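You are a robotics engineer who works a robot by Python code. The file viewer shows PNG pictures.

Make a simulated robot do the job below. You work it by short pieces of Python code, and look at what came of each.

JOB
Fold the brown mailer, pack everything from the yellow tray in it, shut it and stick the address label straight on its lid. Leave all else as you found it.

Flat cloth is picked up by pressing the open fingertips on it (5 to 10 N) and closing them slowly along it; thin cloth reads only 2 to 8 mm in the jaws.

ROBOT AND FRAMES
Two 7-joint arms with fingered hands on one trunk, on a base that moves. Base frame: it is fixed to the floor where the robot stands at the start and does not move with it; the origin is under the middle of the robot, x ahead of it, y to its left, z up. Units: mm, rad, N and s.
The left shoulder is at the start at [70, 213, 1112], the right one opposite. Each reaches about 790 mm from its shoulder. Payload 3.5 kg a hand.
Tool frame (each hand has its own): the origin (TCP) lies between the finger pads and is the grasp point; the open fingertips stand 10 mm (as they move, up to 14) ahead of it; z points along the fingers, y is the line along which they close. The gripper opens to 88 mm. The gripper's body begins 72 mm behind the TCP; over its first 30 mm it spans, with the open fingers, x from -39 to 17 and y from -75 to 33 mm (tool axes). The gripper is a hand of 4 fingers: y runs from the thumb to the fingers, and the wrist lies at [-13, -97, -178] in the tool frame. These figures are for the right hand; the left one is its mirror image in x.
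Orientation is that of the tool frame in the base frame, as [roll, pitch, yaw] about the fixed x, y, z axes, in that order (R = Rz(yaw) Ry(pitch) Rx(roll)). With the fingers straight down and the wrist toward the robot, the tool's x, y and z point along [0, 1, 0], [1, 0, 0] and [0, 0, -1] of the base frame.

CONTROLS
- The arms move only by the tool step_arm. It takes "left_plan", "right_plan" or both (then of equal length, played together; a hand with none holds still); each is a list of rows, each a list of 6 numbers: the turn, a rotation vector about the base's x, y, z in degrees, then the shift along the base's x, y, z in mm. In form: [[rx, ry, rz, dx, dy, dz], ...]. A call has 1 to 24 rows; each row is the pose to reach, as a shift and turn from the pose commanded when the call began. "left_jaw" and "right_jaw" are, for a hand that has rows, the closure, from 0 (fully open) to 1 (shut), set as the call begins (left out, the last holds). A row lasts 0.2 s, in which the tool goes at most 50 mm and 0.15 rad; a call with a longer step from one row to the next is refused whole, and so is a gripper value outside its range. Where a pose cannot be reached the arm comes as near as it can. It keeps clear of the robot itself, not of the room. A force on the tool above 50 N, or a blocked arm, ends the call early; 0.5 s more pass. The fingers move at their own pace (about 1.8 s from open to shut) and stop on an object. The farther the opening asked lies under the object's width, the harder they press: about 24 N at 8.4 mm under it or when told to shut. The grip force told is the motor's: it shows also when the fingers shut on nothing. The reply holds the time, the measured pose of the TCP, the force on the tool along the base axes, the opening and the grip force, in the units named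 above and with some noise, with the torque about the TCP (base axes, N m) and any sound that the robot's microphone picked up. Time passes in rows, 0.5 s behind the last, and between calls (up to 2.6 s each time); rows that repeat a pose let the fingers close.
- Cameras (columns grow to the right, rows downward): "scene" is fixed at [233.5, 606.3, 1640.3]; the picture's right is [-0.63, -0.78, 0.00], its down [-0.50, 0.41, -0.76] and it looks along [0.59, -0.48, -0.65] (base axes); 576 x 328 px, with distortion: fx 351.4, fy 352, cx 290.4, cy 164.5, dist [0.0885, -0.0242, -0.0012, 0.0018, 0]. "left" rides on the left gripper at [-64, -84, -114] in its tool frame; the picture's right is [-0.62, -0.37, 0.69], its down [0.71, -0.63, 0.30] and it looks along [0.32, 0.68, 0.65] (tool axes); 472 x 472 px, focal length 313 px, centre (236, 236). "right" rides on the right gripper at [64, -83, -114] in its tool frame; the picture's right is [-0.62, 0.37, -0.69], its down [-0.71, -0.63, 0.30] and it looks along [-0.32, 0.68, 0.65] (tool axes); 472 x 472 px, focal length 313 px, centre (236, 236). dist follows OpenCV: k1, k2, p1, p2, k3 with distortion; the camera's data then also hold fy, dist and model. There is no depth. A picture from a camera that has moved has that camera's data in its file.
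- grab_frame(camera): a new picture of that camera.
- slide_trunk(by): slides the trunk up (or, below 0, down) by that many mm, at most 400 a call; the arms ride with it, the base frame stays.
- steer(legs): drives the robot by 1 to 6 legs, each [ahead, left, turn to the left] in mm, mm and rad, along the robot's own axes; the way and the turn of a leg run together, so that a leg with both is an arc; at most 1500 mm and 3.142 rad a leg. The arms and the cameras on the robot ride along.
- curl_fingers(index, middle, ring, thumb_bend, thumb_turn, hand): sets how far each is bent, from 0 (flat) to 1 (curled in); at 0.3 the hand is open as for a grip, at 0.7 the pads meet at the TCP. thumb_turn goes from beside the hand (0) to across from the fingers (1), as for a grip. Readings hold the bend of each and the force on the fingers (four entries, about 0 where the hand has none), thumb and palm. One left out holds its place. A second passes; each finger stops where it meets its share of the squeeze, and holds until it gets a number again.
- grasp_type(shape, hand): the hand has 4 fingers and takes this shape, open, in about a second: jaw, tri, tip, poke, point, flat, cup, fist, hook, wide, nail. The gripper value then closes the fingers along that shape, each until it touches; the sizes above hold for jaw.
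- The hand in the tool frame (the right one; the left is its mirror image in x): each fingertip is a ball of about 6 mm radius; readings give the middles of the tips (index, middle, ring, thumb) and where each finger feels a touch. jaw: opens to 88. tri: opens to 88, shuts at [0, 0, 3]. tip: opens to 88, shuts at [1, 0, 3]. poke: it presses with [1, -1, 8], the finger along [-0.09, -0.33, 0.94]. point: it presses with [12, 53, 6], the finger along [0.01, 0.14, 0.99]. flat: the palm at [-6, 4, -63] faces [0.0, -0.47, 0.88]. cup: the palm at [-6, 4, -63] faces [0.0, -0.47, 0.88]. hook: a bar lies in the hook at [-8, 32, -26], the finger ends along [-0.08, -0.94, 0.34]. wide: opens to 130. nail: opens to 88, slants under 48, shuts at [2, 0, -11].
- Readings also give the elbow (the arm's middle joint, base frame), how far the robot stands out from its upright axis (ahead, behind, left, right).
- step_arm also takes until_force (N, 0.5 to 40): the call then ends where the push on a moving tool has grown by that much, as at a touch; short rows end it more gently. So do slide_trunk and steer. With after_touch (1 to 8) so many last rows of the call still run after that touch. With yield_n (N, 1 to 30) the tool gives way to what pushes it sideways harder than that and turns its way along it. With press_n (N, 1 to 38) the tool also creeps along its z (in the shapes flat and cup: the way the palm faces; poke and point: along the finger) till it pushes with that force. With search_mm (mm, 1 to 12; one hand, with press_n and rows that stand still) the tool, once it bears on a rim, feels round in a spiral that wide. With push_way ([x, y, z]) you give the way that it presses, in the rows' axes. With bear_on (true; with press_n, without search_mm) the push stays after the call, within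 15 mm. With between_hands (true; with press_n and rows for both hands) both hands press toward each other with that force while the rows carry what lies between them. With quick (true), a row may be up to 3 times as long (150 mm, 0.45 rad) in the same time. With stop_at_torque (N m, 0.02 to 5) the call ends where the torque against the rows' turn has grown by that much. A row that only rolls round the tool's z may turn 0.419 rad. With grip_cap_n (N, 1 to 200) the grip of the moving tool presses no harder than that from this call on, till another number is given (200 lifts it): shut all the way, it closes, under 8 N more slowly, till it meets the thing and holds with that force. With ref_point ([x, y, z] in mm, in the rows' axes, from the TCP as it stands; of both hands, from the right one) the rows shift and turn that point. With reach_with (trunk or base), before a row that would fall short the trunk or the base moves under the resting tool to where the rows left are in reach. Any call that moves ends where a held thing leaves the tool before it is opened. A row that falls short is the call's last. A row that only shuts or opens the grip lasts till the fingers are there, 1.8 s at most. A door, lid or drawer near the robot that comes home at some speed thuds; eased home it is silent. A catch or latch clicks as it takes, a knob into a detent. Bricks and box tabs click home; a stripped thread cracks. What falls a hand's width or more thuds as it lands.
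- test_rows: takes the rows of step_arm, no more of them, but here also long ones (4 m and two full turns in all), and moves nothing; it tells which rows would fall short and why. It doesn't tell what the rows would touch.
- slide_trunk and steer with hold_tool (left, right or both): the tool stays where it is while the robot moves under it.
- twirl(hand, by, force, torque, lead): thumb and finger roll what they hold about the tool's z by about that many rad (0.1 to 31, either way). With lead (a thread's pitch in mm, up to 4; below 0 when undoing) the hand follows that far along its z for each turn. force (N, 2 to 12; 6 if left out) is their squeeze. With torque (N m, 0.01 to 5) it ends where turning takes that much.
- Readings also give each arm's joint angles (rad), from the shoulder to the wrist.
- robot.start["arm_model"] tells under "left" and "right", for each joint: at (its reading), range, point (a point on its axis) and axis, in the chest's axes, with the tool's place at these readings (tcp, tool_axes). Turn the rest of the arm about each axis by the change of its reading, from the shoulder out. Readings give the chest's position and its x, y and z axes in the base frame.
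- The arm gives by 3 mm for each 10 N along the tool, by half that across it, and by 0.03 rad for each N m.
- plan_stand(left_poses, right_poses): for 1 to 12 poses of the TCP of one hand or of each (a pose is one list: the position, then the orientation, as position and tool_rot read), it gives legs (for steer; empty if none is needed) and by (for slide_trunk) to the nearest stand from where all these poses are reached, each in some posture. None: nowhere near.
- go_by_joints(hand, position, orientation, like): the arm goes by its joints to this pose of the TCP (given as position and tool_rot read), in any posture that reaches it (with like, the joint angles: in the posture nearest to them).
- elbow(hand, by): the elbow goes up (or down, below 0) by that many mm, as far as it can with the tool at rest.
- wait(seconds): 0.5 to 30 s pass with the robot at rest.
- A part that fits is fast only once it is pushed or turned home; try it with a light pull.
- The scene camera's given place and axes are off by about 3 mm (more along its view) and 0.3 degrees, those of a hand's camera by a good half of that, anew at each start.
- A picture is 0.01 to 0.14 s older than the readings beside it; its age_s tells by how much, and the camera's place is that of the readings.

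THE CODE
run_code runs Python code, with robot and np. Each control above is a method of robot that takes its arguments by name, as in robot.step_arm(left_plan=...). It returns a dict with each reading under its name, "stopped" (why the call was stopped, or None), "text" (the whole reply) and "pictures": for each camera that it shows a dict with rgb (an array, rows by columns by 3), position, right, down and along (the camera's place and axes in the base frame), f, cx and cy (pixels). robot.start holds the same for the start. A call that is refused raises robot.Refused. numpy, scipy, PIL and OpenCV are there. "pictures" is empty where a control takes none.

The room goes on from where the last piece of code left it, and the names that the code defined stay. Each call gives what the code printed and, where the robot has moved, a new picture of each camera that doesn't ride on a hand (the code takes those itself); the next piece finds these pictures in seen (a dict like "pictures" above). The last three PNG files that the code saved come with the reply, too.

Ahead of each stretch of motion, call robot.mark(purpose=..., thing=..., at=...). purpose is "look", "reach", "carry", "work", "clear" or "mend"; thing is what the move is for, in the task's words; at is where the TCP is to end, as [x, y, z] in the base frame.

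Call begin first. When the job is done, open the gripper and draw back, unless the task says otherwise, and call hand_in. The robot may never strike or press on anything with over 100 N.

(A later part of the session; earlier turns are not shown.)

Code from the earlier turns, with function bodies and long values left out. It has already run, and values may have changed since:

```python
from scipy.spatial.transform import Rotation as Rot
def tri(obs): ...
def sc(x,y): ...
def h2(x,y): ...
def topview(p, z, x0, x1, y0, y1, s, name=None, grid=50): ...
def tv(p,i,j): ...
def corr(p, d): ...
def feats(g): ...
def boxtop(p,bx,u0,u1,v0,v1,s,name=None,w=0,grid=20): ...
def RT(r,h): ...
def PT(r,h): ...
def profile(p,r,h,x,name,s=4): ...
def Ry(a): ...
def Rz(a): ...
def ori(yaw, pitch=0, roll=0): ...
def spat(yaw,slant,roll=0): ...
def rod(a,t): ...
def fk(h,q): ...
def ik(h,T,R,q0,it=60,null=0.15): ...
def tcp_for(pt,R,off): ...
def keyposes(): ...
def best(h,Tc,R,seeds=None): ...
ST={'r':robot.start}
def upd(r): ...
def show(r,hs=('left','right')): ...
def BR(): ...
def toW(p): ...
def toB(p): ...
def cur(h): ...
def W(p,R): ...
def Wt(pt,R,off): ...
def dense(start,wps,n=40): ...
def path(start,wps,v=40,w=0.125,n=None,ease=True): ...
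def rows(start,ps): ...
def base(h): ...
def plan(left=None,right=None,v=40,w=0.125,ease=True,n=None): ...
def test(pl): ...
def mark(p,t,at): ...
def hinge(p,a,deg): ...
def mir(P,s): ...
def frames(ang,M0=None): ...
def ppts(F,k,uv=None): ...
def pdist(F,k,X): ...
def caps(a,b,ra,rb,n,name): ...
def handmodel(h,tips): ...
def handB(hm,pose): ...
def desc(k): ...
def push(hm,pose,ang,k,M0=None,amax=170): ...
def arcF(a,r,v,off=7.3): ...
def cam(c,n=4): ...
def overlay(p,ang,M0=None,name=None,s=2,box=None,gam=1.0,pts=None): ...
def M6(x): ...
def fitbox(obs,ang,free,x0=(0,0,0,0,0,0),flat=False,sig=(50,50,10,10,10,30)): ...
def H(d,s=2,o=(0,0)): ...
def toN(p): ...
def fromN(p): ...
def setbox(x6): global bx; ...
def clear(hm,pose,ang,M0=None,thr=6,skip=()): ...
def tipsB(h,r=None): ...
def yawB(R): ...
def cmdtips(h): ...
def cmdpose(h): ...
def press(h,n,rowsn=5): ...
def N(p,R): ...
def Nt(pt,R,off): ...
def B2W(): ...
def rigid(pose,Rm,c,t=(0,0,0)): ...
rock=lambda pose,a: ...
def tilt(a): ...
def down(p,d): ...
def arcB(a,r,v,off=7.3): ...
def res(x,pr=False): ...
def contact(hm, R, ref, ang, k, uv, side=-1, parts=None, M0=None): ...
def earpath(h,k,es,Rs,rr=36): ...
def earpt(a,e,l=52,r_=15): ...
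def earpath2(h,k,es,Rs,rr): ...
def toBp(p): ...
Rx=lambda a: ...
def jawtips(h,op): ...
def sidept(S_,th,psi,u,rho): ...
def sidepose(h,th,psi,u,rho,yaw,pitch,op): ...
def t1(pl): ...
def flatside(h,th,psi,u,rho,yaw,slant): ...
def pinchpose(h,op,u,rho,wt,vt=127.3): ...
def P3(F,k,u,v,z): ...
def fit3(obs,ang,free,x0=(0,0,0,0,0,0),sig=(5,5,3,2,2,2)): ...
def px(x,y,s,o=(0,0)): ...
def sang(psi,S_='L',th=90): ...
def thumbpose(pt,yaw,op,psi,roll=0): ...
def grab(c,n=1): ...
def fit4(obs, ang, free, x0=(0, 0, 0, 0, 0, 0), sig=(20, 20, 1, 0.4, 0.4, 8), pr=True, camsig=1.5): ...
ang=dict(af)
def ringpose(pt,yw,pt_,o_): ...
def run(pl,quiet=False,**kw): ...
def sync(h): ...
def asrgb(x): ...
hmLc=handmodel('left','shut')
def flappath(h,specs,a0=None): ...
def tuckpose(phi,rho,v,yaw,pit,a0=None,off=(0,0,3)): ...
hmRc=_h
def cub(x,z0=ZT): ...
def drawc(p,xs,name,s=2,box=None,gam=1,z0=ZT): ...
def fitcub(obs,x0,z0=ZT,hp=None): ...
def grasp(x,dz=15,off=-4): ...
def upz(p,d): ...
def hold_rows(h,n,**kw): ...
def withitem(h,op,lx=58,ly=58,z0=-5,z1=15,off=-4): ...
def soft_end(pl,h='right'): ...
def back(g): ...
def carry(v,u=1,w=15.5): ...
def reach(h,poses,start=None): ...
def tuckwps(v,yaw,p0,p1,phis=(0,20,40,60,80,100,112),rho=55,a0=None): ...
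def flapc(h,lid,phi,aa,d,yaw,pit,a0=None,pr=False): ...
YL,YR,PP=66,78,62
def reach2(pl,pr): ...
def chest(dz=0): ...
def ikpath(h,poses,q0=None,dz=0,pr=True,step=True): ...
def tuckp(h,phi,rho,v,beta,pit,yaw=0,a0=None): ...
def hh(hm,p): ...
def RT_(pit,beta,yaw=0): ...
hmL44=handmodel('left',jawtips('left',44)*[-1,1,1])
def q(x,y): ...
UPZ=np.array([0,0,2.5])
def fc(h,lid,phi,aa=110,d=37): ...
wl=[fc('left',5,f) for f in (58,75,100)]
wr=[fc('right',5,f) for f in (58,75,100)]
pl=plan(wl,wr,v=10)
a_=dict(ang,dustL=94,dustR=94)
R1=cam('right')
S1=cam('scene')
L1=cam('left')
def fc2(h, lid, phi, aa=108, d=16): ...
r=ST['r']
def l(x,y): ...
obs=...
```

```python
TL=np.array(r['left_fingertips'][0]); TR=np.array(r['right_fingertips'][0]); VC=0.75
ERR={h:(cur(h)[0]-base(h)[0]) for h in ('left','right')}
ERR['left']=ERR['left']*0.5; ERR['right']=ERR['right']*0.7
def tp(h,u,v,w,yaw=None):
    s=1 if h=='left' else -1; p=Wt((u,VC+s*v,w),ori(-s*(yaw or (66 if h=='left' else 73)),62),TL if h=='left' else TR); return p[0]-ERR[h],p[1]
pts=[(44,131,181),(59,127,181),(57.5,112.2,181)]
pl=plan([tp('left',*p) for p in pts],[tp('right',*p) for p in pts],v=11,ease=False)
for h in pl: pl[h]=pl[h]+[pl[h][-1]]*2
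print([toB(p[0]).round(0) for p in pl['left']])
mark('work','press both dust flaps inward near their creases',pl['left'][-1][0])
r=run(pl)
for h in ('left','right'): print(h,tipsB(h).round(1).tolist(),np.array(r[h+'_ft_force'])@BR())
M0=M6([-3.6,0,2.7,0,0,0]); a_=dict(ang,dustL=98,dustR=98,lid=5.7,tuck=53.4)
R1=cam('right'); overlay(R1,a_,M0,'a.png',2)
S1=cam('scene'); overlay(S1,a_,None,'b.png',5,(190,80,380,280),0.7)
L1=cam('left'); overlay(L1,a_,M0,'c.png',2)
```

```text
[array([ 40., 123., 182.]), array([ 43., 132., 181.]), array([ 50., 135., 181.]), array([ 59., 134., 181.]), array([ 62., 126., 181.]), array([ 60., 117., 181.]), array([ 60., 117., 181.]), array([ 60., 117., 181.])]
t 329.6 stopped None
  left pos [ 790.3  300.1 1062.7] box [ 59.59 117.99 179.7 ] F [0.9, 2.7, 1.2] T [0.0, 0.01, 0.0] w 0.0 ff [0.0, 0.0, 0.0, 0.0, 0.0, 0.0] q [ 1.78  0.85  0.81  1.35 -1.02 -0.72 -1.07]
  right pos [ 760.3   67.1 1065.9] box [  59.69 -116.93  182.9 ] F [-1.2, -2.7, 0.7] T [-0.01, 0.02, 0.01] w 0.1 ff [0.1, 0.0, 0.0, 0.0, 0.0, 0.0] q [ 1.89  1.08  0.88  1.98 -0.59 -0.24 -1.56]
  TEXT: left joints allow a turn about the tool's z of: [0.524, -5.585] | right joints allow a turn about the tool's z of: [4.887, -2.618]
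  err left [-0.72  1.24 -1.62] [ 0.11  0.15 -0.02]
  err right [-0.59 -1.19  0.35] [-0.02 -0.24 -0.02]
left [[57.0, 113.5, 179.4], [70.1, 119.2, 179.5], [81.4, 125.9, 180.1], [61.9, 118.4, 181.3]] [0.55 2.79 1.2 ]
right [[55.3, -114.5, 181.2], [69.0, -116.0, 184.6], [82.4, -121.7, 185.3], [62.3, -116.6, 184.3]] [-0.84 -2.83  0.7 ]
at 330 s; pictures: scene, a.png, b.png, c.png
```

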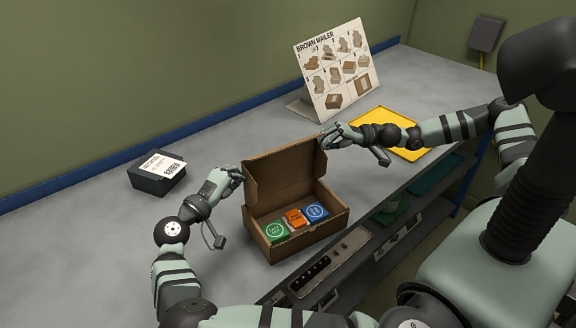

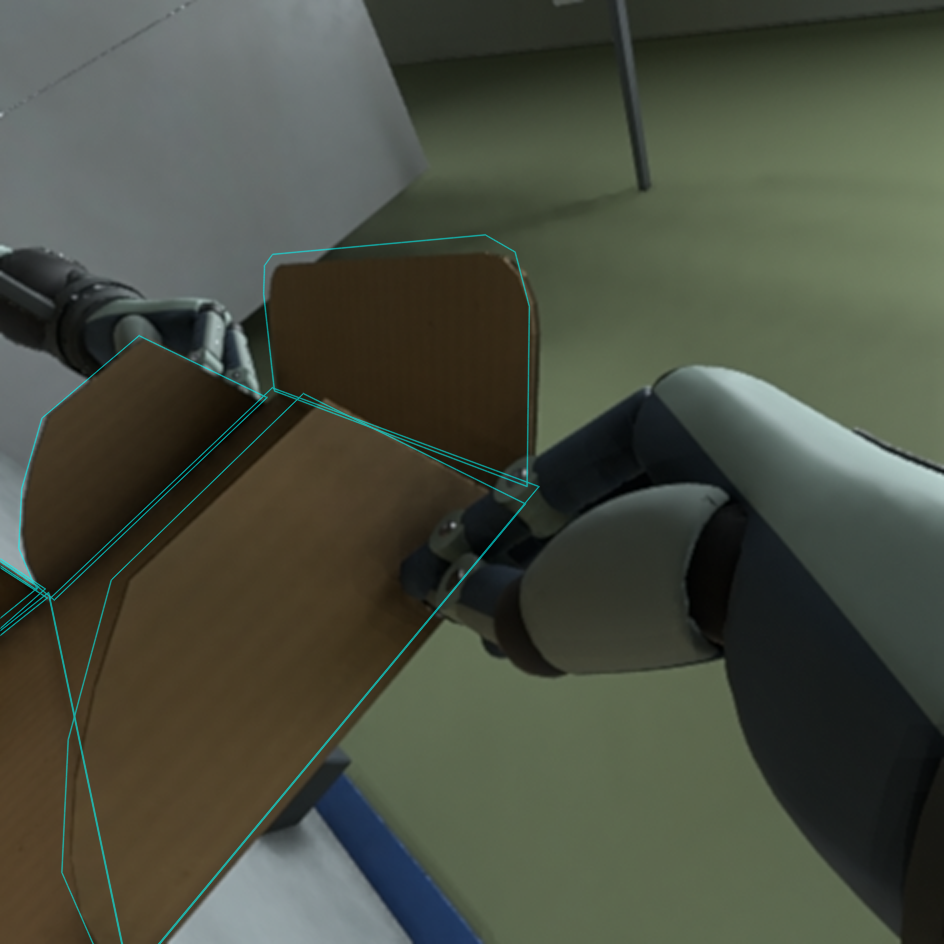

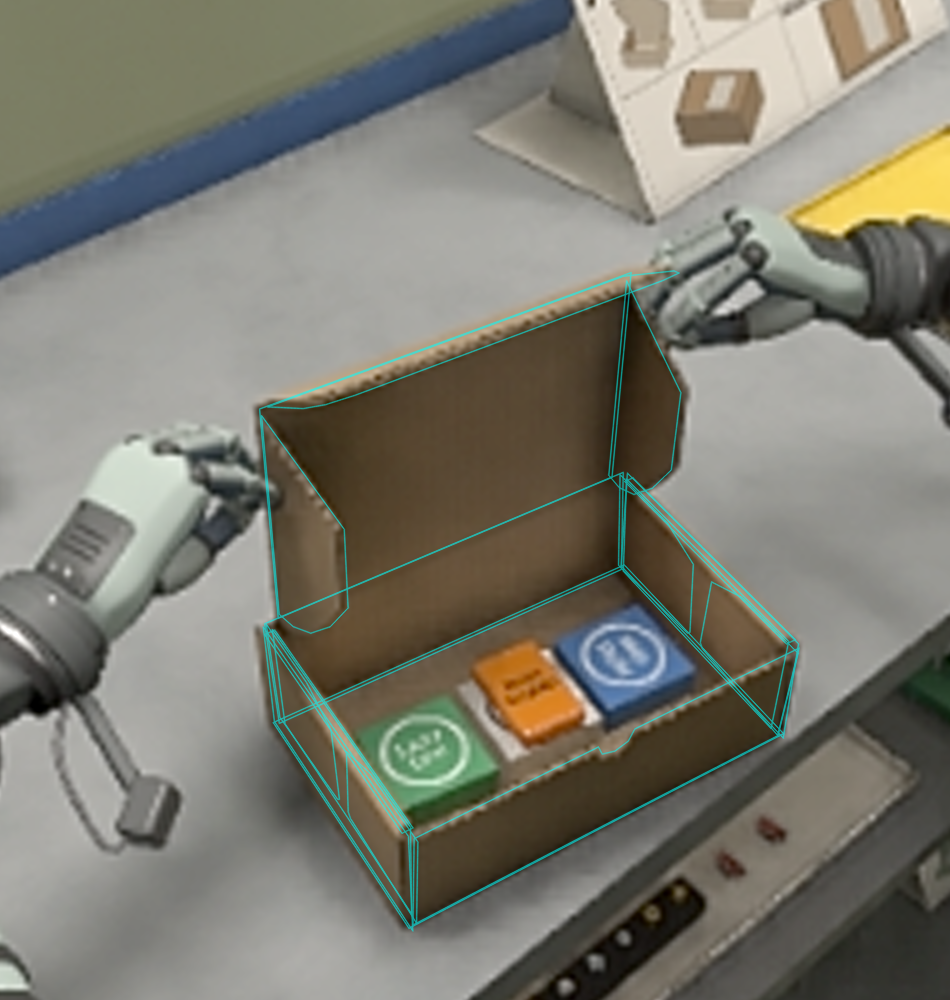

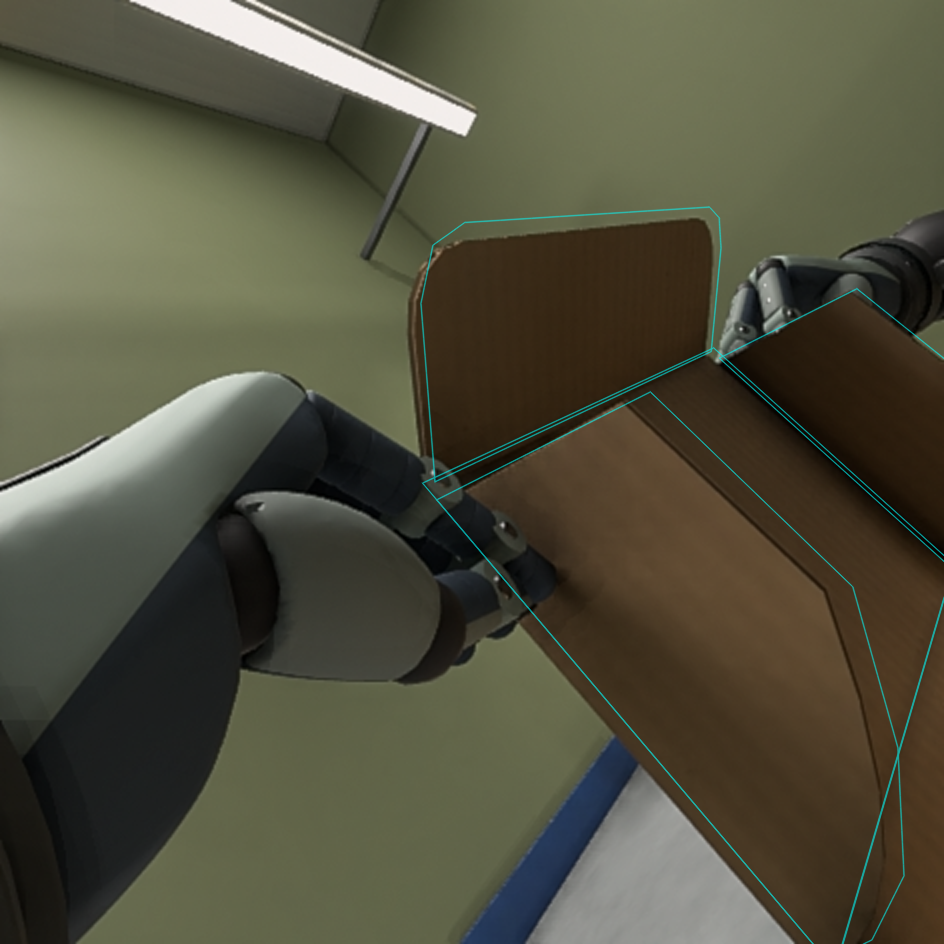

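```python
HG=np.array([77.5,76.7]); B0={h:base(h) for h in ('left','right')}
def arcpose(h,dth,sq=0.8,r0=105.8,a0=11.6):
    s=1 if h=='left' else -1
    f=lambda t:HG+r0*np.array([-np.sin(np.radians(a0+t)),np.cos(np.radians(a0+t))])
    d=f(dth)-f(0); return B0[h][0]+BR()@np.array([d[0],-s*sq,d[1]]),B0[h][1]
ths=[2,6,11,16,21,26,31,34]
pl={h:[arcpose(h,t) for t in ths] for h in B0}
mark('work','draw the lid down',arcpose('left',63)[0])
r=run(pl)
for h in ('left','right'): print(h,tipsB(h).round(1).tolist(),np.array(r[h+'_ft_force'])@BR())
a_=dict(ang,dustL=96,dustR=96,lid=38,tuck=53.4)
R1=cam('right'); overlay(R1,a_,M0,'a.png',2)
S1=cam('scene'); overlay(S1,a_,None,'b.png',5,(190,80,380,280),0.7)
L1=cam('left'); overlay(L1,a_,M0,'c.png',2)
```

```text
t 331.8 stopped None
  left pos [ 736.9  303.7 1035.5] box [  6.17 114.72 152.5 ] F [-0.2, 0.3, -0.7] T [-0.01, 0.03, 0.0] w 0.0 ff [0.0, 0.1, 0.0, 0.1, 0.0, 0.0] q [ 1.88  0.97  0.63  1.62 -1.01 -0.68 -1.25]
  right pos [ 708.2   74.7 1037.6] box [   7.05 -116.07  154.6 ] F [0.2, -0.6, 0.4] T [0.01, 0.0, -0.03] w 0.1 ff [0.0, 0.0, 0.0, 0.0, 0.0, 0.0] q [ 1.85  1.16  0.8   2.18 -0.62 -0.18 -1.74]
  TEXT: left joints allow a turn about the tool's z of: [1.92, -5.236] | right joints allow a turn about the tool's z of: [1.047, -2.269]
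  err left [ 0.18 -1.23  0.8 ] [0.12 0.1  0.15]
  err right [ 1.08 -1.13  1.66] [-0.02 -0.24 -0.14]
left [[3.6, 110.2, 152.2], [16.7, 115.9, 152.4], [27.9, 122.7, 153.0], [8.5, 115.2, 154.1]] [-0.24  0.27 -0.7 ]
right [[3.0, -112.5, 153.5], [16.3, -115.2, 156.3], [29.7, -120.9, 157.0], [9.6, -115.8, 156.0]] [ 0.28 -0.57  0.4 ]
at 332 s; pictures: scene, a.png, b.png, c.png
```

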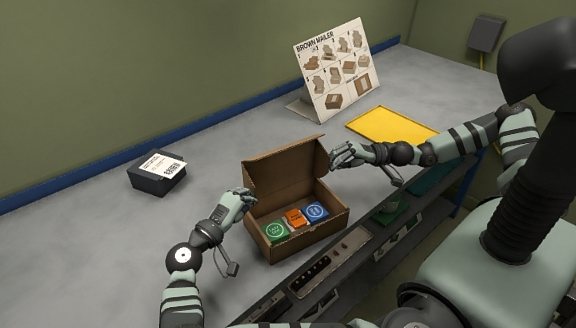

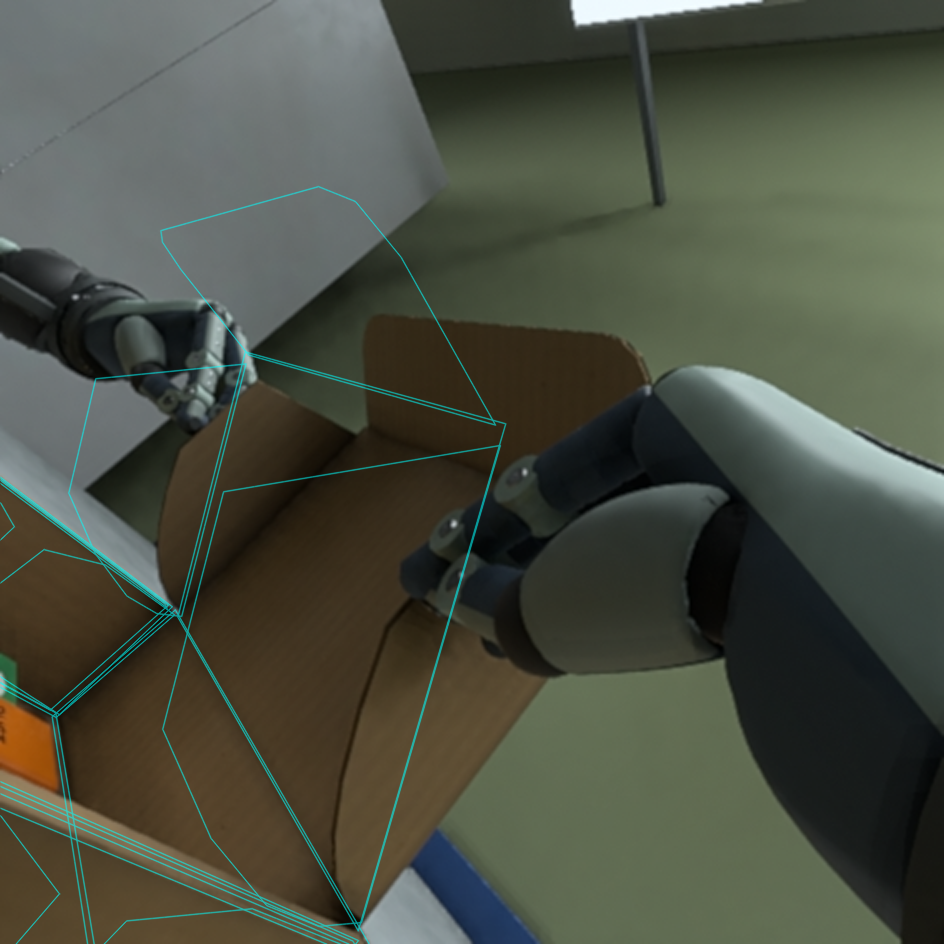

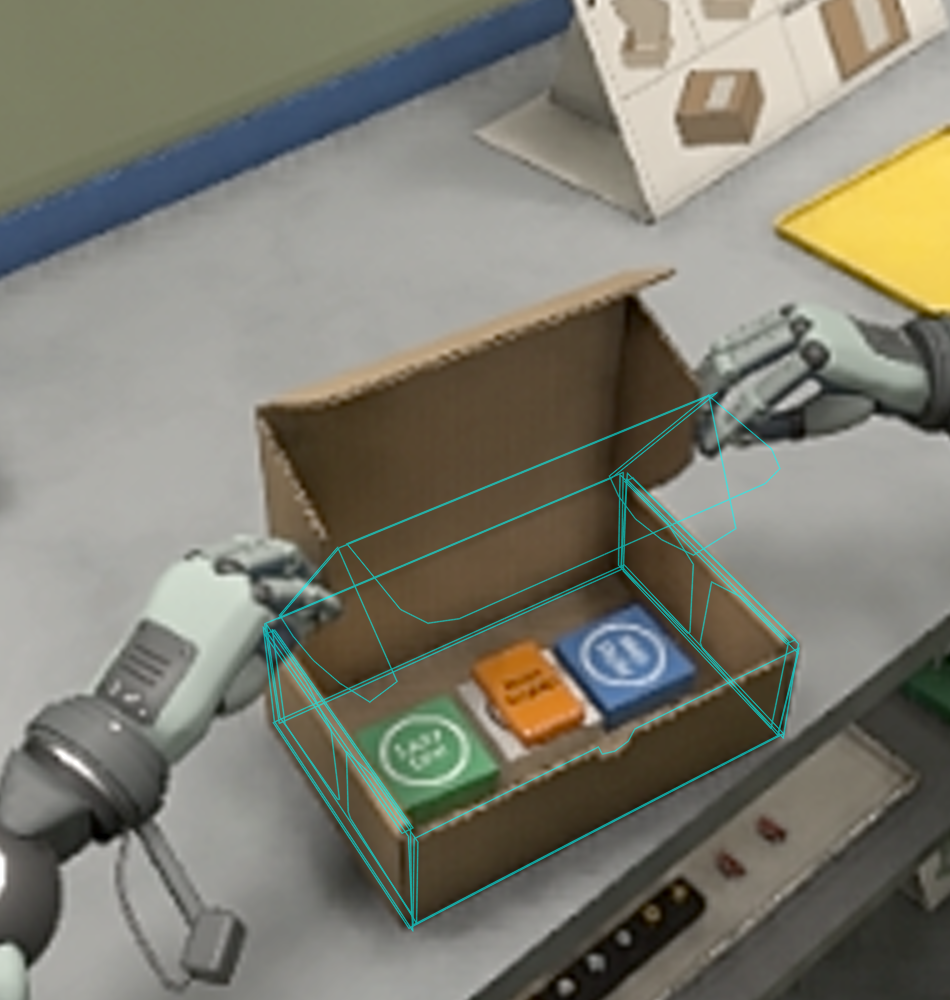

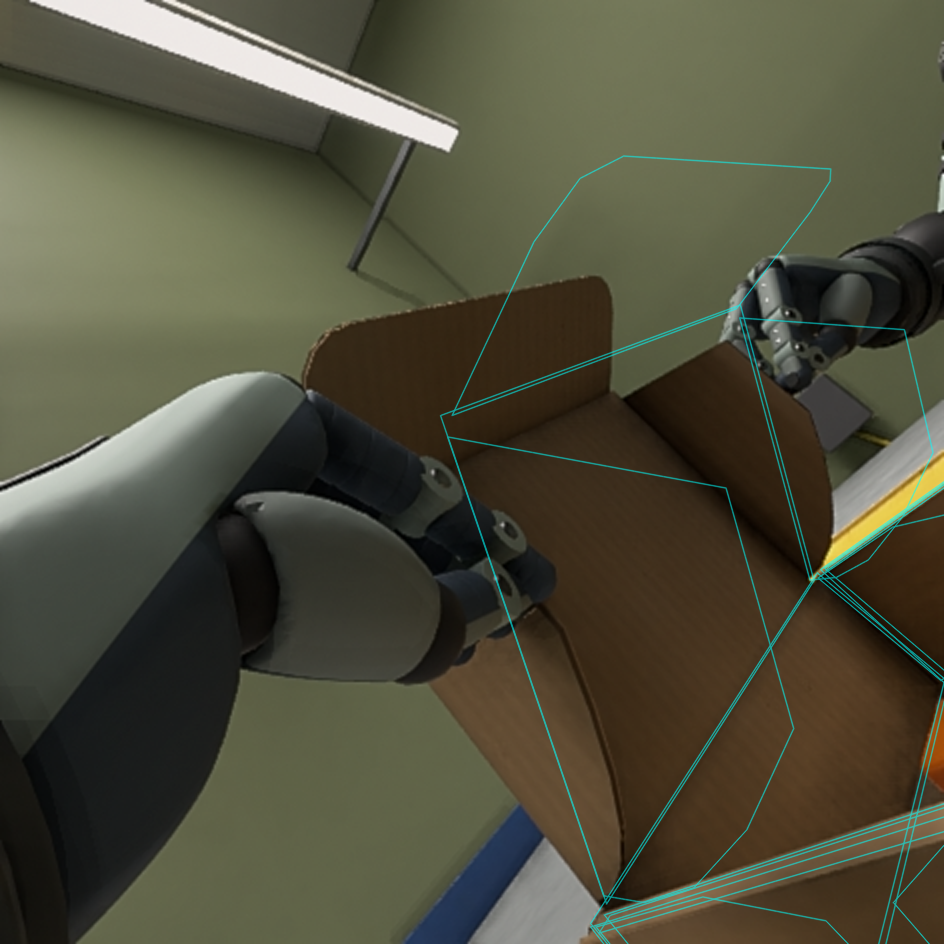

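```python
def hmj(h,op): return handmodel(h,jawtips(h,op)*([-1,1,1] if h=='left' else 1))
def cornerpose(h,yaw,pit,roll,op,a_th,lid=3.5,phi=95):
    # thumb tip on the flap's outer face, index tip on the lid's back; orientation given for an upright lid
    s=1 if h=='left' else -1; T=jawtips(h,op); R=ori(-s*yaw,pit,s*roll)
    dv=R@(T[0]-T[3]); d=dv[0]-7.6+1.3   # thumb ahead of the lid's mid plane
    F=frames(dict(ang,lid=3.5),M0); hg=(F['lid']@np.array([152.15,0,-1.3,1]))[:3]
    th=hg+np.array([-d,s*(107.2+1.3+5.5-d*np.tan(np.radians(phi-90))),a_th]); th[1]+=VC
    pose=(th-R@T[3],R); pose=rigid(pose,Ry(-(lid-3.5)),hg)
    return W(*pose),d,th+dv-hg
def minclear(h,pose,op,a):
    hm=hmj(h,op); X=handB(hm,pose); F=frames(a,M0); res={}
    S_='L' if h=='left' else 'R'; nm=np.array(hm[2]); tipi=[np.where(nm==n)[0][-3:] for n in ('index','thumb')]
    for k in ('lid','tuck','dust'+S_,'top'+S_,'front'):
        d=pdist(F,k,X)[0]-hm[1]
        if k=='lid': d[np.isin(nm,['index'])]+=8
        if k.startswith('dust'): d[np.isin(nm,['thumb'])]+=8
        i=d.argmin(); res[k]=(round(d[i],1),nm[i])
    return res
best=[]
aC=dict(ang,lid=3.5,tuck=54,dustL=95,dustR=95)
for yaw in (25,35,45,55):
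  for pit in (10,20,30,40):
    for roll in (-20,0,20):
      for op in (40,55,70,85):
        for a_th in (95,105,115):
            p,d,ix=cornerpose('left',yaw,pit,roll,op,a_th)
            if not(22<d<48) or ix[2]>141 or ix[1]>92 or a_th>142-d*0.376-11: continue
            c=minclear('left',p,op,aC); best.append((min(v[0] for v in c.values()),yaw,pit,roll,op,a_th,round(d),ix.round(0),c))
best.sort(key=lambda x:-x[0])
for b in best[:22]: print(b[:8],{k:v for k,v in b[8].items() if v[0]<15})
```

```text
(np.float64(-6.4), 25, 10, -20, 40, 95, 39, array([  6.,  88., 105.])) {'lid': (np.float64(-6.4), np.str_('ring')), 'tuck': (np.float64(-2.5), np.str_('index1')), 'dustL': (np.float64(-1.1), np.str_('ring1'))}
(np.float64(-6.4), 25, 10, -20, 40, 105, 39, array([  6.,  88., 115.])) {'lid': (np.float64(-6.4), np.str_('ring')), 'tuck': (np.float64(-0.7), np.str_('index1')), 'dustL': (np.float64(-1.0), np.str_('ring1'))}
(np.float64(-6.4), 25, 10, -20, 40, 115, 39, array([  6.,  88., 125.])) {'lid': (np.float64(-6.4), np.str_('ring')), 'tuck': (np.float64(-3.1), np.str_('ring')), 'dustL': (np.float64(2.8), np.str_('ring'))}
(np.float64(-6.4), 35, 30, -20, 40, 115, 33, array([  6.,  89., 141.])) {'lid': (np.float64(-3.6), np.str_('ring')), 'tuck': (np.float64(-6.4), np.str_('ring')), 'dustL': (np.float64(4.6), np.str_('index'))}
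(np.float64(-6.4), 45, 30, -20, 40, 115, 28, array([  6.,  83., 141.])) {'lid': (np.float64(-3.2), np.str_('middle')), 'tuck': (np.float64(-6.4), np.str_('ring')), 'dustL': (np.float64(8.2), np.str_('thumb'))}
(np.float64(-6.4), 55, 30, -20, 40, 115, 23, array([  6.,  78., 141.])) {'lid': (np.float64(-3.7), np.str_('middle')), 'tuck': (np.float64(-6.4), np.str_('ring')), 'dustL': (np.float64(8.2), np.str_('thumb'))}
(np.float64(-6.8), 45, 20, -20, 55, 115, 40, array([  6.,  69., 138.])) {'lid': (np.float64(-4.1), np.str_('ring')), 'tuck': (np.float64(-6.8), np.str_('ring')), 'dustL': (np.float64(8.2), np.str_('thumb'))}
(np.float64(-6.8), 55, 20, -20, 55, 115, 32, array([  6.,  62., 138.])) {'lid': (np.float64(-3.8), np.str_('middle')), 'tuck': (np.float64(-6.8), np.str_('ring')), 'dustL': (np.float64(8.2), np.str_('thumb'))}
(np.float64(-6.9), 25, 30, 0, 40, 115, 32, array([  6.,  88., 140.])) {'lid': (np.float64(-5.3), np.str_('ring')), 'tuck': (np.float64(-6.9), np.str_('ring')), 'dustL': (np.float64(5.7), np.str_('index'))}
(np.float64(-6.9), 35, 10, -20, 40, 95, 34, array([  6.,  81., 105.])) {'lid': (np.float64(-6.9), np.str_('ring')), 'tuck': (np.float64(-0.0), np.str_('index1')), 'dustL': (np.float64(4.0), np.str_('ring1'))}
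(np.float64(-6.9), 35, 10, -20, 40, 105, 34, array([  6.,  81., 115.])) {'lid': (np.float64(-6.9), np.str_('ring')), 'tuck': (np.float64(1.7), np.str_('index1')), 'dustL': (np.float64(4.0), np.str_('ring1'))}
(np.float64(-6.9), 35, 10, -20, 40, 115, 34, array([  6.,  81., 125.])) {'lid': (np.float64(-6.9), np.str_('ring')), 'tuck': (np.float64(-1.6), np.str_('ring')), 'dustL': (np.float64(8.2), np.str_('ring'))}
(np.float64(-6.9), 35, 10, -20, 55, 95, 47, array([  6.,  72., 107.])) {'lid': (np.float64(-6.9), np.str_('ring')), 'tuck': (np.float64(-5.2), np.str_('index1')), 'dustL': (np.float64(3.2), np.str_('ring1'))}
(np.float64(-6.9), 35, 10, -20, 55, 105, 47, array([  6.,  72., 117.])) {'lid': (np.float64(-6.9), np.str_('ring')), 'tuck': (np.float64(-2.1), np.str_('index1')), 'dustL': (np.float64(5.2), np.str_('ring1'))}
(np.float64(-6.9), 35, 30, -20, 55, 105, 45, array([  6.,  83., 138.])) {'lid': (np.float64(-4.4), np.str_('ring')), 'tuck': (np.float64(-6.9), np.str_('ring')), 'dustL': (np.float64(4.7), np.str_('index'))}
(np.float64(-6.9), 35, 30, 0, 40, 115, 28, array([  6.,  83., 140.])) {'lid': (np.float64(-3.1), np.str_('ring')), 'tuck': (np.float64(-6.9), np.str_('ring')), 'dustL': (np.float64(8.2), np.str_('thumb'))}
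(np.float64(-6.9), 45, 10, -20, 40, 95, 28, array([  6.,  75., 105.])) {'lid': (np.float64(-6.9), np.str_('ring')), 'tuck': (np.float64(2.7), np.str_('index1')), 'dustL': (np.float64(8.2), np.str_('thumb'))}
(np.float64(-6.9), 45, 10, -20, 40, 105, 28, array([  6.,  75., 115.])) {'lid': (np.float64(-6.9), np.str_('ring')), 'tuck': (np.float64(4.1), np.str_('index1')), 'dustL': (np.float64(8.2), np.str_('thumb'))}
(np.float64(-6.9), 45, 10, -20, 40, 115, 28, array([  6.,  75., 125.])) {'lid': (np.float64(-6.9), np.str_('ring')), 'tuck': (np.float64(-0.9), np.str_('ring')), 'dustL': (np.float64(8.2), np.str_('thumb'))}
(np.float64(-6.9), 45, 10, -20, 55, 95, 39, array([  6.,  64., 107.])) {'lid': (np.float64(-6.9), np.str_('ring')), 'tuck': (np.float64(-1.8), np.str_('index1')), 'dustL': (np.float64(5.9), np.str_('thumb1'))}
(np.float64(-6.9), 45, 10, -20, 55, 105, 39, array([  6.,  64., 117.])) {'lid': (np.float64(-6.9), np.str_('ring')), 'tuck': (np.float64(0.6), np.str_('index1')), 'dustL': (np.float64(8.2), np.str_('thumb'))}
(np.float64(-6.9), 45, 10, -20, 55, 115, 39, array([  6.,  64., 127.])) {'lid': (np.float64(-6.9), np.str_('ring')), 'tuck': (np.float64(-3.4), np.str_('ring')), 'dustL': (np.float64(8.2), np.str_('thumb'))}
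at 332 s; pictures: none, as the robot has not moved
```

```python
def hmj(h,op): return handmodel(h,jawtips(h,op))
def search(yaws,pits,rolls,ops,aths):
  best=[]
  for yaw in yaws:
   for pit in pits:
    for roll in rolls:
      for op in ops:
        for a_th in aths:
            p,d,ix=cornerpose('left',yaw,pit,roll,op,a_th)
            if not(22<d<50) or ix[2]>143 or ix[1]>92 or a_th>142-d*0.376-10: continue
            c=minclear('left',p,op,aC); best.append((float(min(v[0] for v in c.values())),yaw,pit,roll,op,a_th,round(d),ix.round(0).tolist(),{k:(float(v[0]),str(v[1])) for k,v in c.items() if v[0]<15}))
  best.sort(key=lambda x:-x[0]); return best
best=search((25,35,45,55,65),(0,10,20,30,40),(-30,-15,0,15),(40,55,70,85),(85,95,105,112,119))
for b in best[:30]: print(b)
```

```text
(7.0, 45, 0, -30, 40, 105, 27, [6.0, 73.0, 107.0], {'lid': (7.0, 'index'), 'tuck': (9.8, 'thumb1'), 'dustL': (8.2, 'thumb')})
(7.0, 45, 0, -30, 40, 112, 27, [6.0, 73.0, 114.0], {'lid': (7.0, 'index'), 'tuck': (10.5, 'thumb1'), 'dustL': (8.2, 'thumb')})
(7.0, 45, 0, -30, 40, 119, 27, [6.0, 73.0, 121.0], {'lid': (7.0, 'index'), 'tuck': (10.0, 'index'), 'dustL': (8.2, 'thumb')})
(7.0, 45, 10, -30, 40, 95, 30, [6.0, 76.0, 105.0], {'lid': (7.0, 'index'), 'tuck': (7.7, 'index1'), 'dustL': (8.2, 'thumb')})
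(7.0, 45, 10, -30, 40, 105, 30, [6.0, 76.0, 115.0], {'lid': (7.0, 'index'), 'tuck': (8.1, 'index1'), 'dustL': (8.2, 'thumb')})
(7.0, 45, 10, -30, 40, 112, 30, [6.0, 76.0, 122.0], {'lid': (7.0, 'index'), 'tuck': (7.0, 'index'), 'dustL': (8.2, 'thumb')})
(7.0, 55, 10, -30, 40, 85, 23, [6.0, 71.0, 95.0], {'lid': (7.0, 'index'), 'tuck': (10.4, 'palm'), 'dustL': (8.2, 'thumb')})
(7.0, 55, 10, -30, 40, 95, 23, [6.0, 71.0, 105.0], {'lid': (7.0, 'index'), 'tuck': (10.6, 'index1'), 'dustL': (8.2, 'thumb')})
(7.0, 55, 10, -30, 40, 105, 23, [6.0, 71.0, 115.0], {'lid': (7.0, 'index'), 'tuck': (10.2, 'index1'), 'dustL': (8.2, 'thumb')})
(7.0, 55, 10, -30, 40, 112, 23, [6.0, 71.0, 122.0], {'lid': (7.0, 'index'), 'tuck': (7.9, 'index'), 'dustL': (8.2, 'thumb')})
(6.7, 45, 0, -30, 40, 95, 27, [6.0, 73.0, 97.0], {'lid': (6.7, 'thumb1'), 'tuck': (8.3, 'thumb1'), 'dustL': (7.2, 'thumb1')})
(6.6, 55, 10, -30, 55, 105, 32, [6.0, 59.0, 117.0], {'lid': (6.6, 'index1'), 'tuck': (7.3, 'index1'), 'dustL': (8.2, 'thumb')})
(6.6, 65, 10, -30, 55, 112, 22, [6.0, 54.0, 124.0], {'lid': (7.0, 'index'), 'tuck': (6.6, 'index'), 'dustL': (8.2, 'thumb')})
(6.5, 55, 10, -30, 55, 95, 32, [6.0, 59.0, 107.0], {'lid': (6.5, 'index1'), 'tuck': (7.0, 'index1'), 'dustL': (7.1, 'thumb1')})
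(6.4, 45, 10, -30, 40, 85, 30, [6.0, 76.0, 95.0], {'lid': (6.4, 'palm'), 'tuck': (7.0, 'index1'), 'dustL': (8.2, 'thumb')})
(6.3, 65, 10, -30, 55, 105, 22, [6.0, 54.0, 117.0], {'lid': (6.3, 'thumb1'), 'tuck': (7.8, 'thumb1'), 'dustL': (6.6, 'thumb1')})
(6.2, 35, 0, -30, 40, 95, 33, [6.0, 79.0, 97.0], {'lid': (6.2, 'middle'), 'tuck': (10.8, 'thumb1'), 'dustL': (8.2, 'thumb')})
(6.2, 35, 0, -30, 40, 105, 33, [6.0, 79.0, 107.0], {'lid': (6.2, 'middle'), 'tuck': (11.1, 'thumb1'), 'dustL': (8.2, 'thumb')})
(6.2, 35, 0, -30, 40, 112, 33, [6.0, 79.0, 114.0], {'lid': (6.2, 'middle'), 'tuck': (11.2, 'index1'), 'dustL': (8.2, 'thumb')})
(6.2, 35, 0, -30, 40, 119, 33, [6.0, 79.0, 121.0], {'lid': (6.2, 'middle'), 'tuck': (9.3, 'index'), 'dustL': (8.2, 'thumb')})
(6.2, 35, 0, -30, 55, 112, 46, [6.0, 69.0, 114.0], {'lid': (6.2, 'middle'), 'tuck': (6.4, 'thumb1'), 'dustL': (8.2, 'thumb')})
(5.7, 35, 10, -30, 40, 112, 35, [6.0, 82.0, 122.0], {'lid': (6.3, 'middle'), 'tuck': (5.7, 'index'), 'dustL': (8.2, 'thumb')})
(5.7, 55, 10, -30, 40, 119, 23, [6.0, 71.0, 129.0], {'lid': (7.0, 'index'), 'tuck': (5.7, 'index'), 'dustL': (8.2, 'thumb')})
(5.6, 35, 0, -30, 55, 105, 46, [6.0, 69.0, 107.0], {'lid': (6.2, 'index1'), 'tuck': (5.6, 'thumb1'), 'dustL': (8.2, 'thumb')})
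(5.5, 35, 0, -30, 40, 85, 33, [6.0, 79.0, 87.0], {'lid': (5.5, 'palm'), 'tuck': (8.1, 'palm'), 'dustL': (7.9, 'thumb1')})
(5.5, 35, 0, -30, 55, 95, 46, [6.0, 69.0, 97.0], {'lid': (5.5, 'index1'), 'tuck': (5.8, 'index1'), 'dustL': (6.5, 'thumb1')})
(5.5, 55, 10, -30, 55, 112, 32, [6.0, 59.0, 124.0], {'lid': (7.0, 'index'), 'tuck': (5.5, 'index'), 'dustL': (8.2, 'thumb')})
(5.4, 55, 20, -30, 40, 105, 25, [6.0, 75.0, 122.0], {'lid': (6.4, 'index1'), 'tuck': (5.4, 'index'), 'dustL': (8.2, 'thumb')})
(5.4, 65, 20, -30, 55, 95, 26, [6.0, 59.0, 117.0], {'lid': (5.4, 'index1'), 'tuck': (6.0, 'index1'), 'dustL': (8.2, 'thumb')})
(5.3, 35, 10, -30, 40, 105, 35, [6.0, 82.0, 115.0], {'lid': (5.3, 'index1'), 'tuck': (5.7, 'index1'), 'dustL': (8.2, 'thumb')})
at 332 s; pictures: none, as the robot has not moved
```

```python
best=search((30,40,50,60),(-10,0,10,20,30),(-60,-50,-40),(40,50,60,70),(100,108,116))
for b in best[:3]: print(b)
def score(b): 
    return min([v[0] for k,v in b[8].items() if k=='tuck']+[15])
seen_=0
for b in sorted([b for b in best if b[0]>=6.0 and 26<=b[6]<=42],key=lambda b:-score(b))[:14]:
    _,yaw,pit,roll,op,a_th=b[:6]; s=''
    for h in ('left','right'):
        ps=[cornerpose(h,yaw,pit,roll,op,a_th,lid)[0] for lid in (4,24,44,64)]
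        o=ikpath(h,[cur(h)]+ps,None,pr=False)[1:]; s+=' %s e%s m%s'%(h[0],np.round([x[1] for x in o]).tolist(),np.round([x[2] for x in o],2).tolist())
    print(b[1:8],score(b),s)
```

```text
(7.0, 50, 0, -40, 40, 100, 24, [6.0, 71.0, 103.0], {'lid': (7.0, 'index'), 'tuck': (14.5, 'thumb1'), 'dustL': (8.2, 'thumb')})
(7.0, 50, 0, -40, 40, 108, 24, [6.0, 71.0, 111.0], {'lid': (7.0, 'index'), 'dustL': (8.2, 'thumb')})
(7.0, 50, 0, -40, 40, 116, 24, [6.0, 71.0, 119.0], {'lid': (7.0, 'index'), 'tuck': (14.6, 'index'), 'dustL': (8.2, 'thumb')})
(60, 20, -50, 40, 100, 27, [6.0, 75.0, 115.0]) 15  l e[0.0, 0.0, 0.0, 0.0] m[0.58, 0.84, 0.75, 0.67] r e[0.0, 0.0, 0.0, 0.0] m[0.89, 0.58, 0.34, 0.18]
(60, 20, -50, 50, 100, 34, [6.0, 68.0, 117.0]) 15  l e[0.0, 0.0, 0.0, 0.0] m[0.61, 0.85, 0.76, 0.68] r e[0.0, 0.0, 0.0, 0.0] m[0.87, 0.57, 0.33, 0.18]
(60, 10, -50, 50, 100, 28, [6.0, 62.0, 110.0]) 15  l e[0.0, 0.0, 0.0, 0.0] m[0.34, 0.81, 0.7, 0.62] r e[0.0, 0.0, 0.0, 0.0] m[0.93, 0.7, 0.41, 0.19]
(60, 10, -50, 50, 108, 28, [6.0, 62.0, 118.0]) 15  l e[0.0, 0.0, 0.0, 0.0] m[0.33, 0.8, 0.67, 0.59] r e[0.0, 0.0, 0.0, 0.0] m[0.92, 0.69, 0.39, 0.16]
(40, 0, -40, 40, 100, 30, [6.0, 76.0, 103.0]) 15  l e[0.0, 0.0, 0.0, 0.0] m[0.78, 0.64, 0.55, 0.45] r e[0.0, 0.0, 0.0, 0.0] m[0.77, 0.49, 0.19, 0.02]
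(40, 0, -40, 40, 108, 30, [6.0, 76.0, 111.0]) 15  l e[0.0, 0.0, 0.0, 0.0] m[0.77, 0.62, 0.52, 0.42] r e[0.0, 0.0, 0.0, 2.0] m[0.76, 0.49, 0.18, 0.0]
(50, 10, -50, 40, 100, 29, [6.0, 75.0, 109.0]) 15  l e[0.0, 0.0, 0.0, 0.0] m[0.63, 0.85, 0.7, 0.66] r e[0.0, 0.0, 0.0, 0.0] m[0.87, 0.56, 0.3, 0.14]
(50, 10, -50, 40, 108, 29, [6.0, 75.0, 117.0]) 15  l e[0.0, 0.0, 0.0, 0.0] m[0.62, 0.83, 0.67, 0.63] r e[0.0, 0.0, 0.0, 0.0] m[0.86, 0.55, 0.28, 0.11]
(50, 10, -50, 50, 100, 36, [6.0, 68.0, 110.0]) 15  l e[0.0, 0.0, 0.0, 0.0] m[0.66, 0.84, 0.7, 0.64] r e[0.0, 0.0, 0.0, 0.0] m[0.87, 0.54, 0.29, 0.13]
(50, 10, -50, 50, 108, 36, [6.0, 68.0, 118.0]) 14.9  l e[0.0, 0.0, 0.0, 0.0] m[0.65, 0.82, 0.67, 0.61] r e[0.0, 0.0, 0.0, 0.0] m[0.86, 0.54, 0.27, 0.1]
(60, 10, -40, 50, 100, 26, [6.0, 61.0, 111.0]) 14.8  l e[0.0, 0.0, 0.0, 0.0] m[0.51, 0.77, 0.56, 0.54] r e[0.0, 0.0, 0.0, 0.0] m[0.84, 0.62, 0.31, 0.1]
(60, 10, -50, 60, 100, 34, [6.0, 54.0, 111.0]) 14.6  l e[0.0, 0.0, 0.0, 0.0] m[0.38, 0.83, 0.69, 0.62] r e[0.0, 0.0, 0.0, 0.0] m[0.93, 0.69, 0.4, 0.18]
(50, 10, -40, 40, 100, 28, [6.0, 74.0, 110.0]) 14.5  l e[0.0, 0.0, 0.0, 0.0] m[0.77, 0.7, 0.59, 0.52] r e[0.0, 0.0, 0.0, 0.0] m[0.8, 0.49, 0.21, 0.05]
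(60, 10, -50, 60, 108, 34, [6.0, 54.0, 119.0]) 14.5  l e[0.0, 0.0, 0.0, 0.0] m[0.37, 0.83, 0.66, 0.59] r e[0.0, 0.0, 0.0, 0.0] m[0.92, 0.68, 0.38, 0.16]
at 332 s; pictures: none, as the robot has not moved
```

```python
CG=(60,20,-50,50,104)
def cg(h,lid=3.5,dv=0,du=0,phi=95):
    s=1 if h=='left' else -1; p=cornerpose(h,*CG,lid,phi)[0]; return p[0]+BR()@np.array([du,s*dv,0]),p[1]
p=cg('left'); print('axes x,y,z',(BR().T@p[1]).T.round(2),toB(p[0]).round(0))
aR=dict(ang,lid=5.5,tuck=54,dustL=60,dustR=60)
def midR(Ra,Rb,f): return (Rot.from_rotvec((Rot.from_matrix(Rb)*Rot.from_matrix(Ra).inv()).as_rotvec()*f)*Rot.from_matrix(Ra)).as_matrix()
WP={}
for h in ('left','right'):
    s=1 if h=='left' else -1; c=base(h); t=cg(h,3.5,48,3)
    WP[h]=[(toW((10,s*150,155)),c[1]),(toW((20,s*185,168)),midR(c[1],t[1],0.35)),(toW((52,s*180,184)),midR(c[1],t[1],0.8)),t]
    hm=hmj(h,50)
    for p in path(c,WP[h],v=25): print(h,toB(p[0]).round(0),clear(hm,p,aR,M0,thr=8))
    for dv,f in [(36,60),(24,60),(16,70),(8,82),(0,95)]:
        print('  sweep',dv,clear(hm,cg(h,3.5,dv,3),dict(aR,dustL=f,dustR=f),M0,thr=8))
    for lid in (20,40,55,66): p=cg(h,lid); print('  arc',lid,toB(p[0]).round(0),clear(hm,p,dict(aC,lid=lid),M0,thr=14))
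print(reach2(WP['left']+[cg('left',l_) for l_ in (3.5,20,35,50,66)],WP['right']+[cg('right',l_) for l_ in (3.5,20,35,50,66)]))
```

```text
axes x,y,z [[ 0.56  0.32 -0.77]
 [ 0.7  -0.68  0.22]
 [-0.45 -0.66 -0.6 ]] [ 68.  94. 191.]
left [  7. 129. 153.] ['dustL:ring -7@(266,156)']
left [ 11. 153. 156.] ['dustL:middle -4@(257,163)']
left [ 14. 171. 160.] ['dustL:index 4@(261,177)']
left [ 16. 180. 164.] []
left [ 18. 184. 167.] []
left [ 24. 185. 171.] []
left [ 32. 185. 175.] []
left [ 40. 184. 179.] []
left [ 48. 181. 182.] []
left [ 57. 173. 186.] []
left [ 67. 152. 189.] []
left [ 71. 142. 191.] []
  sweep 36 ['lid:index 6@(273,104)', 'dustL:index 8@(273,94)']
  sweep 24 ['lid:index 6@(273,92)', 'dustL:thumb 4@(257,145)']
  sweep 16 ['lid:index 6@(273,84)', 'dustL:thumb 3@(257,140)']
  sweep 8 ['lid:index 6@(273,76)', 'dustL:thumb 1@(257,136)']
  sweep 0 ['lid:index 6@(273,68)', 'dustL:thumb -0@(257,134)']
  arc 20 [ 36.  94. 183.] ['lid:index -1@(273,68)', 'tuck:index 13@(279,81)', 'dustL:thumb 0@(256,140)']
  arc 40 [  2.  94. 163.] ['lid:index -1@(273,68)', 'tuck:index 13@(279,81)', 'dustL:thumb 0@(256,140)']
  arc 55 [-18.  94. 140.] ['lid:index -1@(273,68)', 'tuck:index 13@(279,81)', 'dustL:thumb 0@(256,140)']
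  arc 66 [-28.  94. 121.] ['lid:index -1@(273,68)', 'tuck:index 13@(279,81)', 'outL:thumb 13@(-27,212)', 'topL:thumb 11@(-27,200)', 'inL:thumb 12@(-27,181)', 'dustL:thumb 0@(256,140)']
right [   7. -128.  153.] ['dustR:ring -8@(270,-156)']
right [  10. -152.  155.] ['dustR:middle -6@(257,-164)']
right [  14. -171.  160.] ['dustR:index 3@(261,-178)']
right [  17. -180.  163.] []
right [  19. -185.  167.] []
right [  23. -185.  171.] []
right [  29. -184.  175.] []
right [  38. -182.  179.] []
right [  48. -181.  183.] []
right [  58. -173.  186.] []
right [  67. -151.  189.] []
right [  71. -141.  191.] []
  sweep 36 ['lid:index 6@(273,-102)']
  sweep 24 ['lid:index 6@(273,-90)', 'dustR:thumb 3@(257,-144)']
  sweep 16 ['lid:index 6@(273,-82)', 'dustR:thumb 1@(257,-139)']
  sweep 8 ['lid:index 6@(273,-74)', 'dustR:thumb -0@(257,-135)']
  sweep 0 ['lid:index 6@(273,-66)', 'dustR:thumb -2@(257,-134)']
  arc 20 [ 36. -93. 183.] ['lid:index -1@(273,-66)', 'tuck:index 13@(279,-79)', 'dustR:thumb -1@(256,-140)']
  arc 40 [  2. -93. 163.] ['lid:index -1@(273,-66)', 'tuck:index 13@(279,-79)', 'dustR:thumb -1@(256,-140)']
  arc 55 [-18. -93. 140.] ['lid:index -1@(273,-66)', 'tuck:index 13@(279,-79)', 'dustR:thumb -1@(256,-140)']
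  arc 66 [-28. -93. 121.] ['lid:index -1@(273,-66)', 'tuck:index 13@(279,-79)', 'outR:thumb 13@(-27,-212)', 'topR:thumb 11@(-27,-201)', 'inR:thumb 12@(-27,-181)', 'dustR:thumb -1@(256,-140)']
every row is in reach
at 332 s; pictures: scene
```

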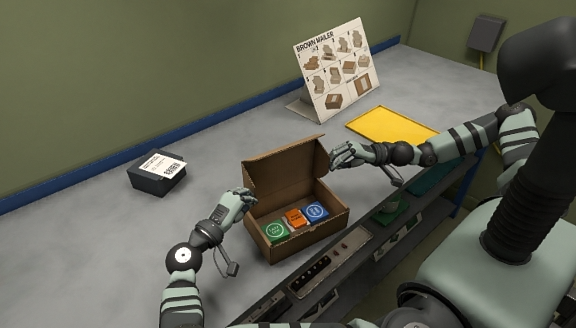

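```python
pl=plan(WP['left'],WP['right'],v=26,w=0.12)
mark('mend','corners of the mailer lid, after the fingertips slid off the dust flaps',WP['left'][-1][0])
r=run(pl,left_jaw=0.43,right_jaw=0.43)
for h in ('left','right'): print(h,r[h+'_fingertips'],tipsB(h).round(1).tolist())
print(jawtips('left',50))
R1=cam('right'); overlay(R1,aR,M0,'a.png',2)
S1=cam('scene'); overlay(S1,aR,None,'b.png',5,(190,80,380,280),0.7)
L1=cam('left'); overlay(L1,aR,M0,'c.png',2)
```

```text
t 334.7 stopped None
  left pos [ 804.3  324.4 1075.7] box [ 70.36 143.88 192.7 ] F [-0.5, 0.9, 0.5] T [-0.02, -0.01, -0.01] w 50.3 ff [0.1, 0.1, 0.0, 0.1, 0.1, 0.0] q [ 1.71  0.52  1.17  0.61 -0.39 -1.62 -0.33]
  right pos [ 766.8   42.9 1073.8] box [  69.24 -140.1   190.8 ] F [-0.7, 0.5, 0.6] T [-0.02, 0.01, 0.0] w 48.9 ff [0.0, 0.1, 0.0, 0.0, 0.0, 0.0] q [ 2.09  0.96  0.99  1.66  0.07 -0.73 -0.56]
  TEXT: left joints allow a turn about the tool's z of: [0.175, -2.094] | right joints allow a turn about the tool's z of: [2.443, -1.047]
  err left [-0.61  1.87  1.95] [ 0.08  0.05 -0.29]
  err right [-1.72  0.41  0.05] [ 0.09  0.03 -0.15]
left [[-5.5, 30.6, 2.0], [9.8, 31.4, 3.2], [23.4, 31.4, 0.6], [-0.3, -32.4, 3.3]] [[87.6, 119.8, 202.4], [96.1, 123.4, 190.1], [104.9, 129.4, 181.3], [46.2, 163.9, 183.9]]
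right [[5.4, 30.5, 3.3], [-9.0, 31.2, 3.5], [-23.0, 31.4, 0.2], [-0.1, -32.2, 1.6]] [[86.1, -115.4, 199.7], [94.5, -119.5, 188.7], [103.9, -126.0, 180.0], [46.1, -161.0, 182.7]]
[[ -5.    30.5    5.63]
 [  9.    31.     6.13]
 [ 23.    31.     3.13]
 [ -0.   -31.     5.13]]
at 335 s; pictures: scene, a.png, b.png, c.png
```

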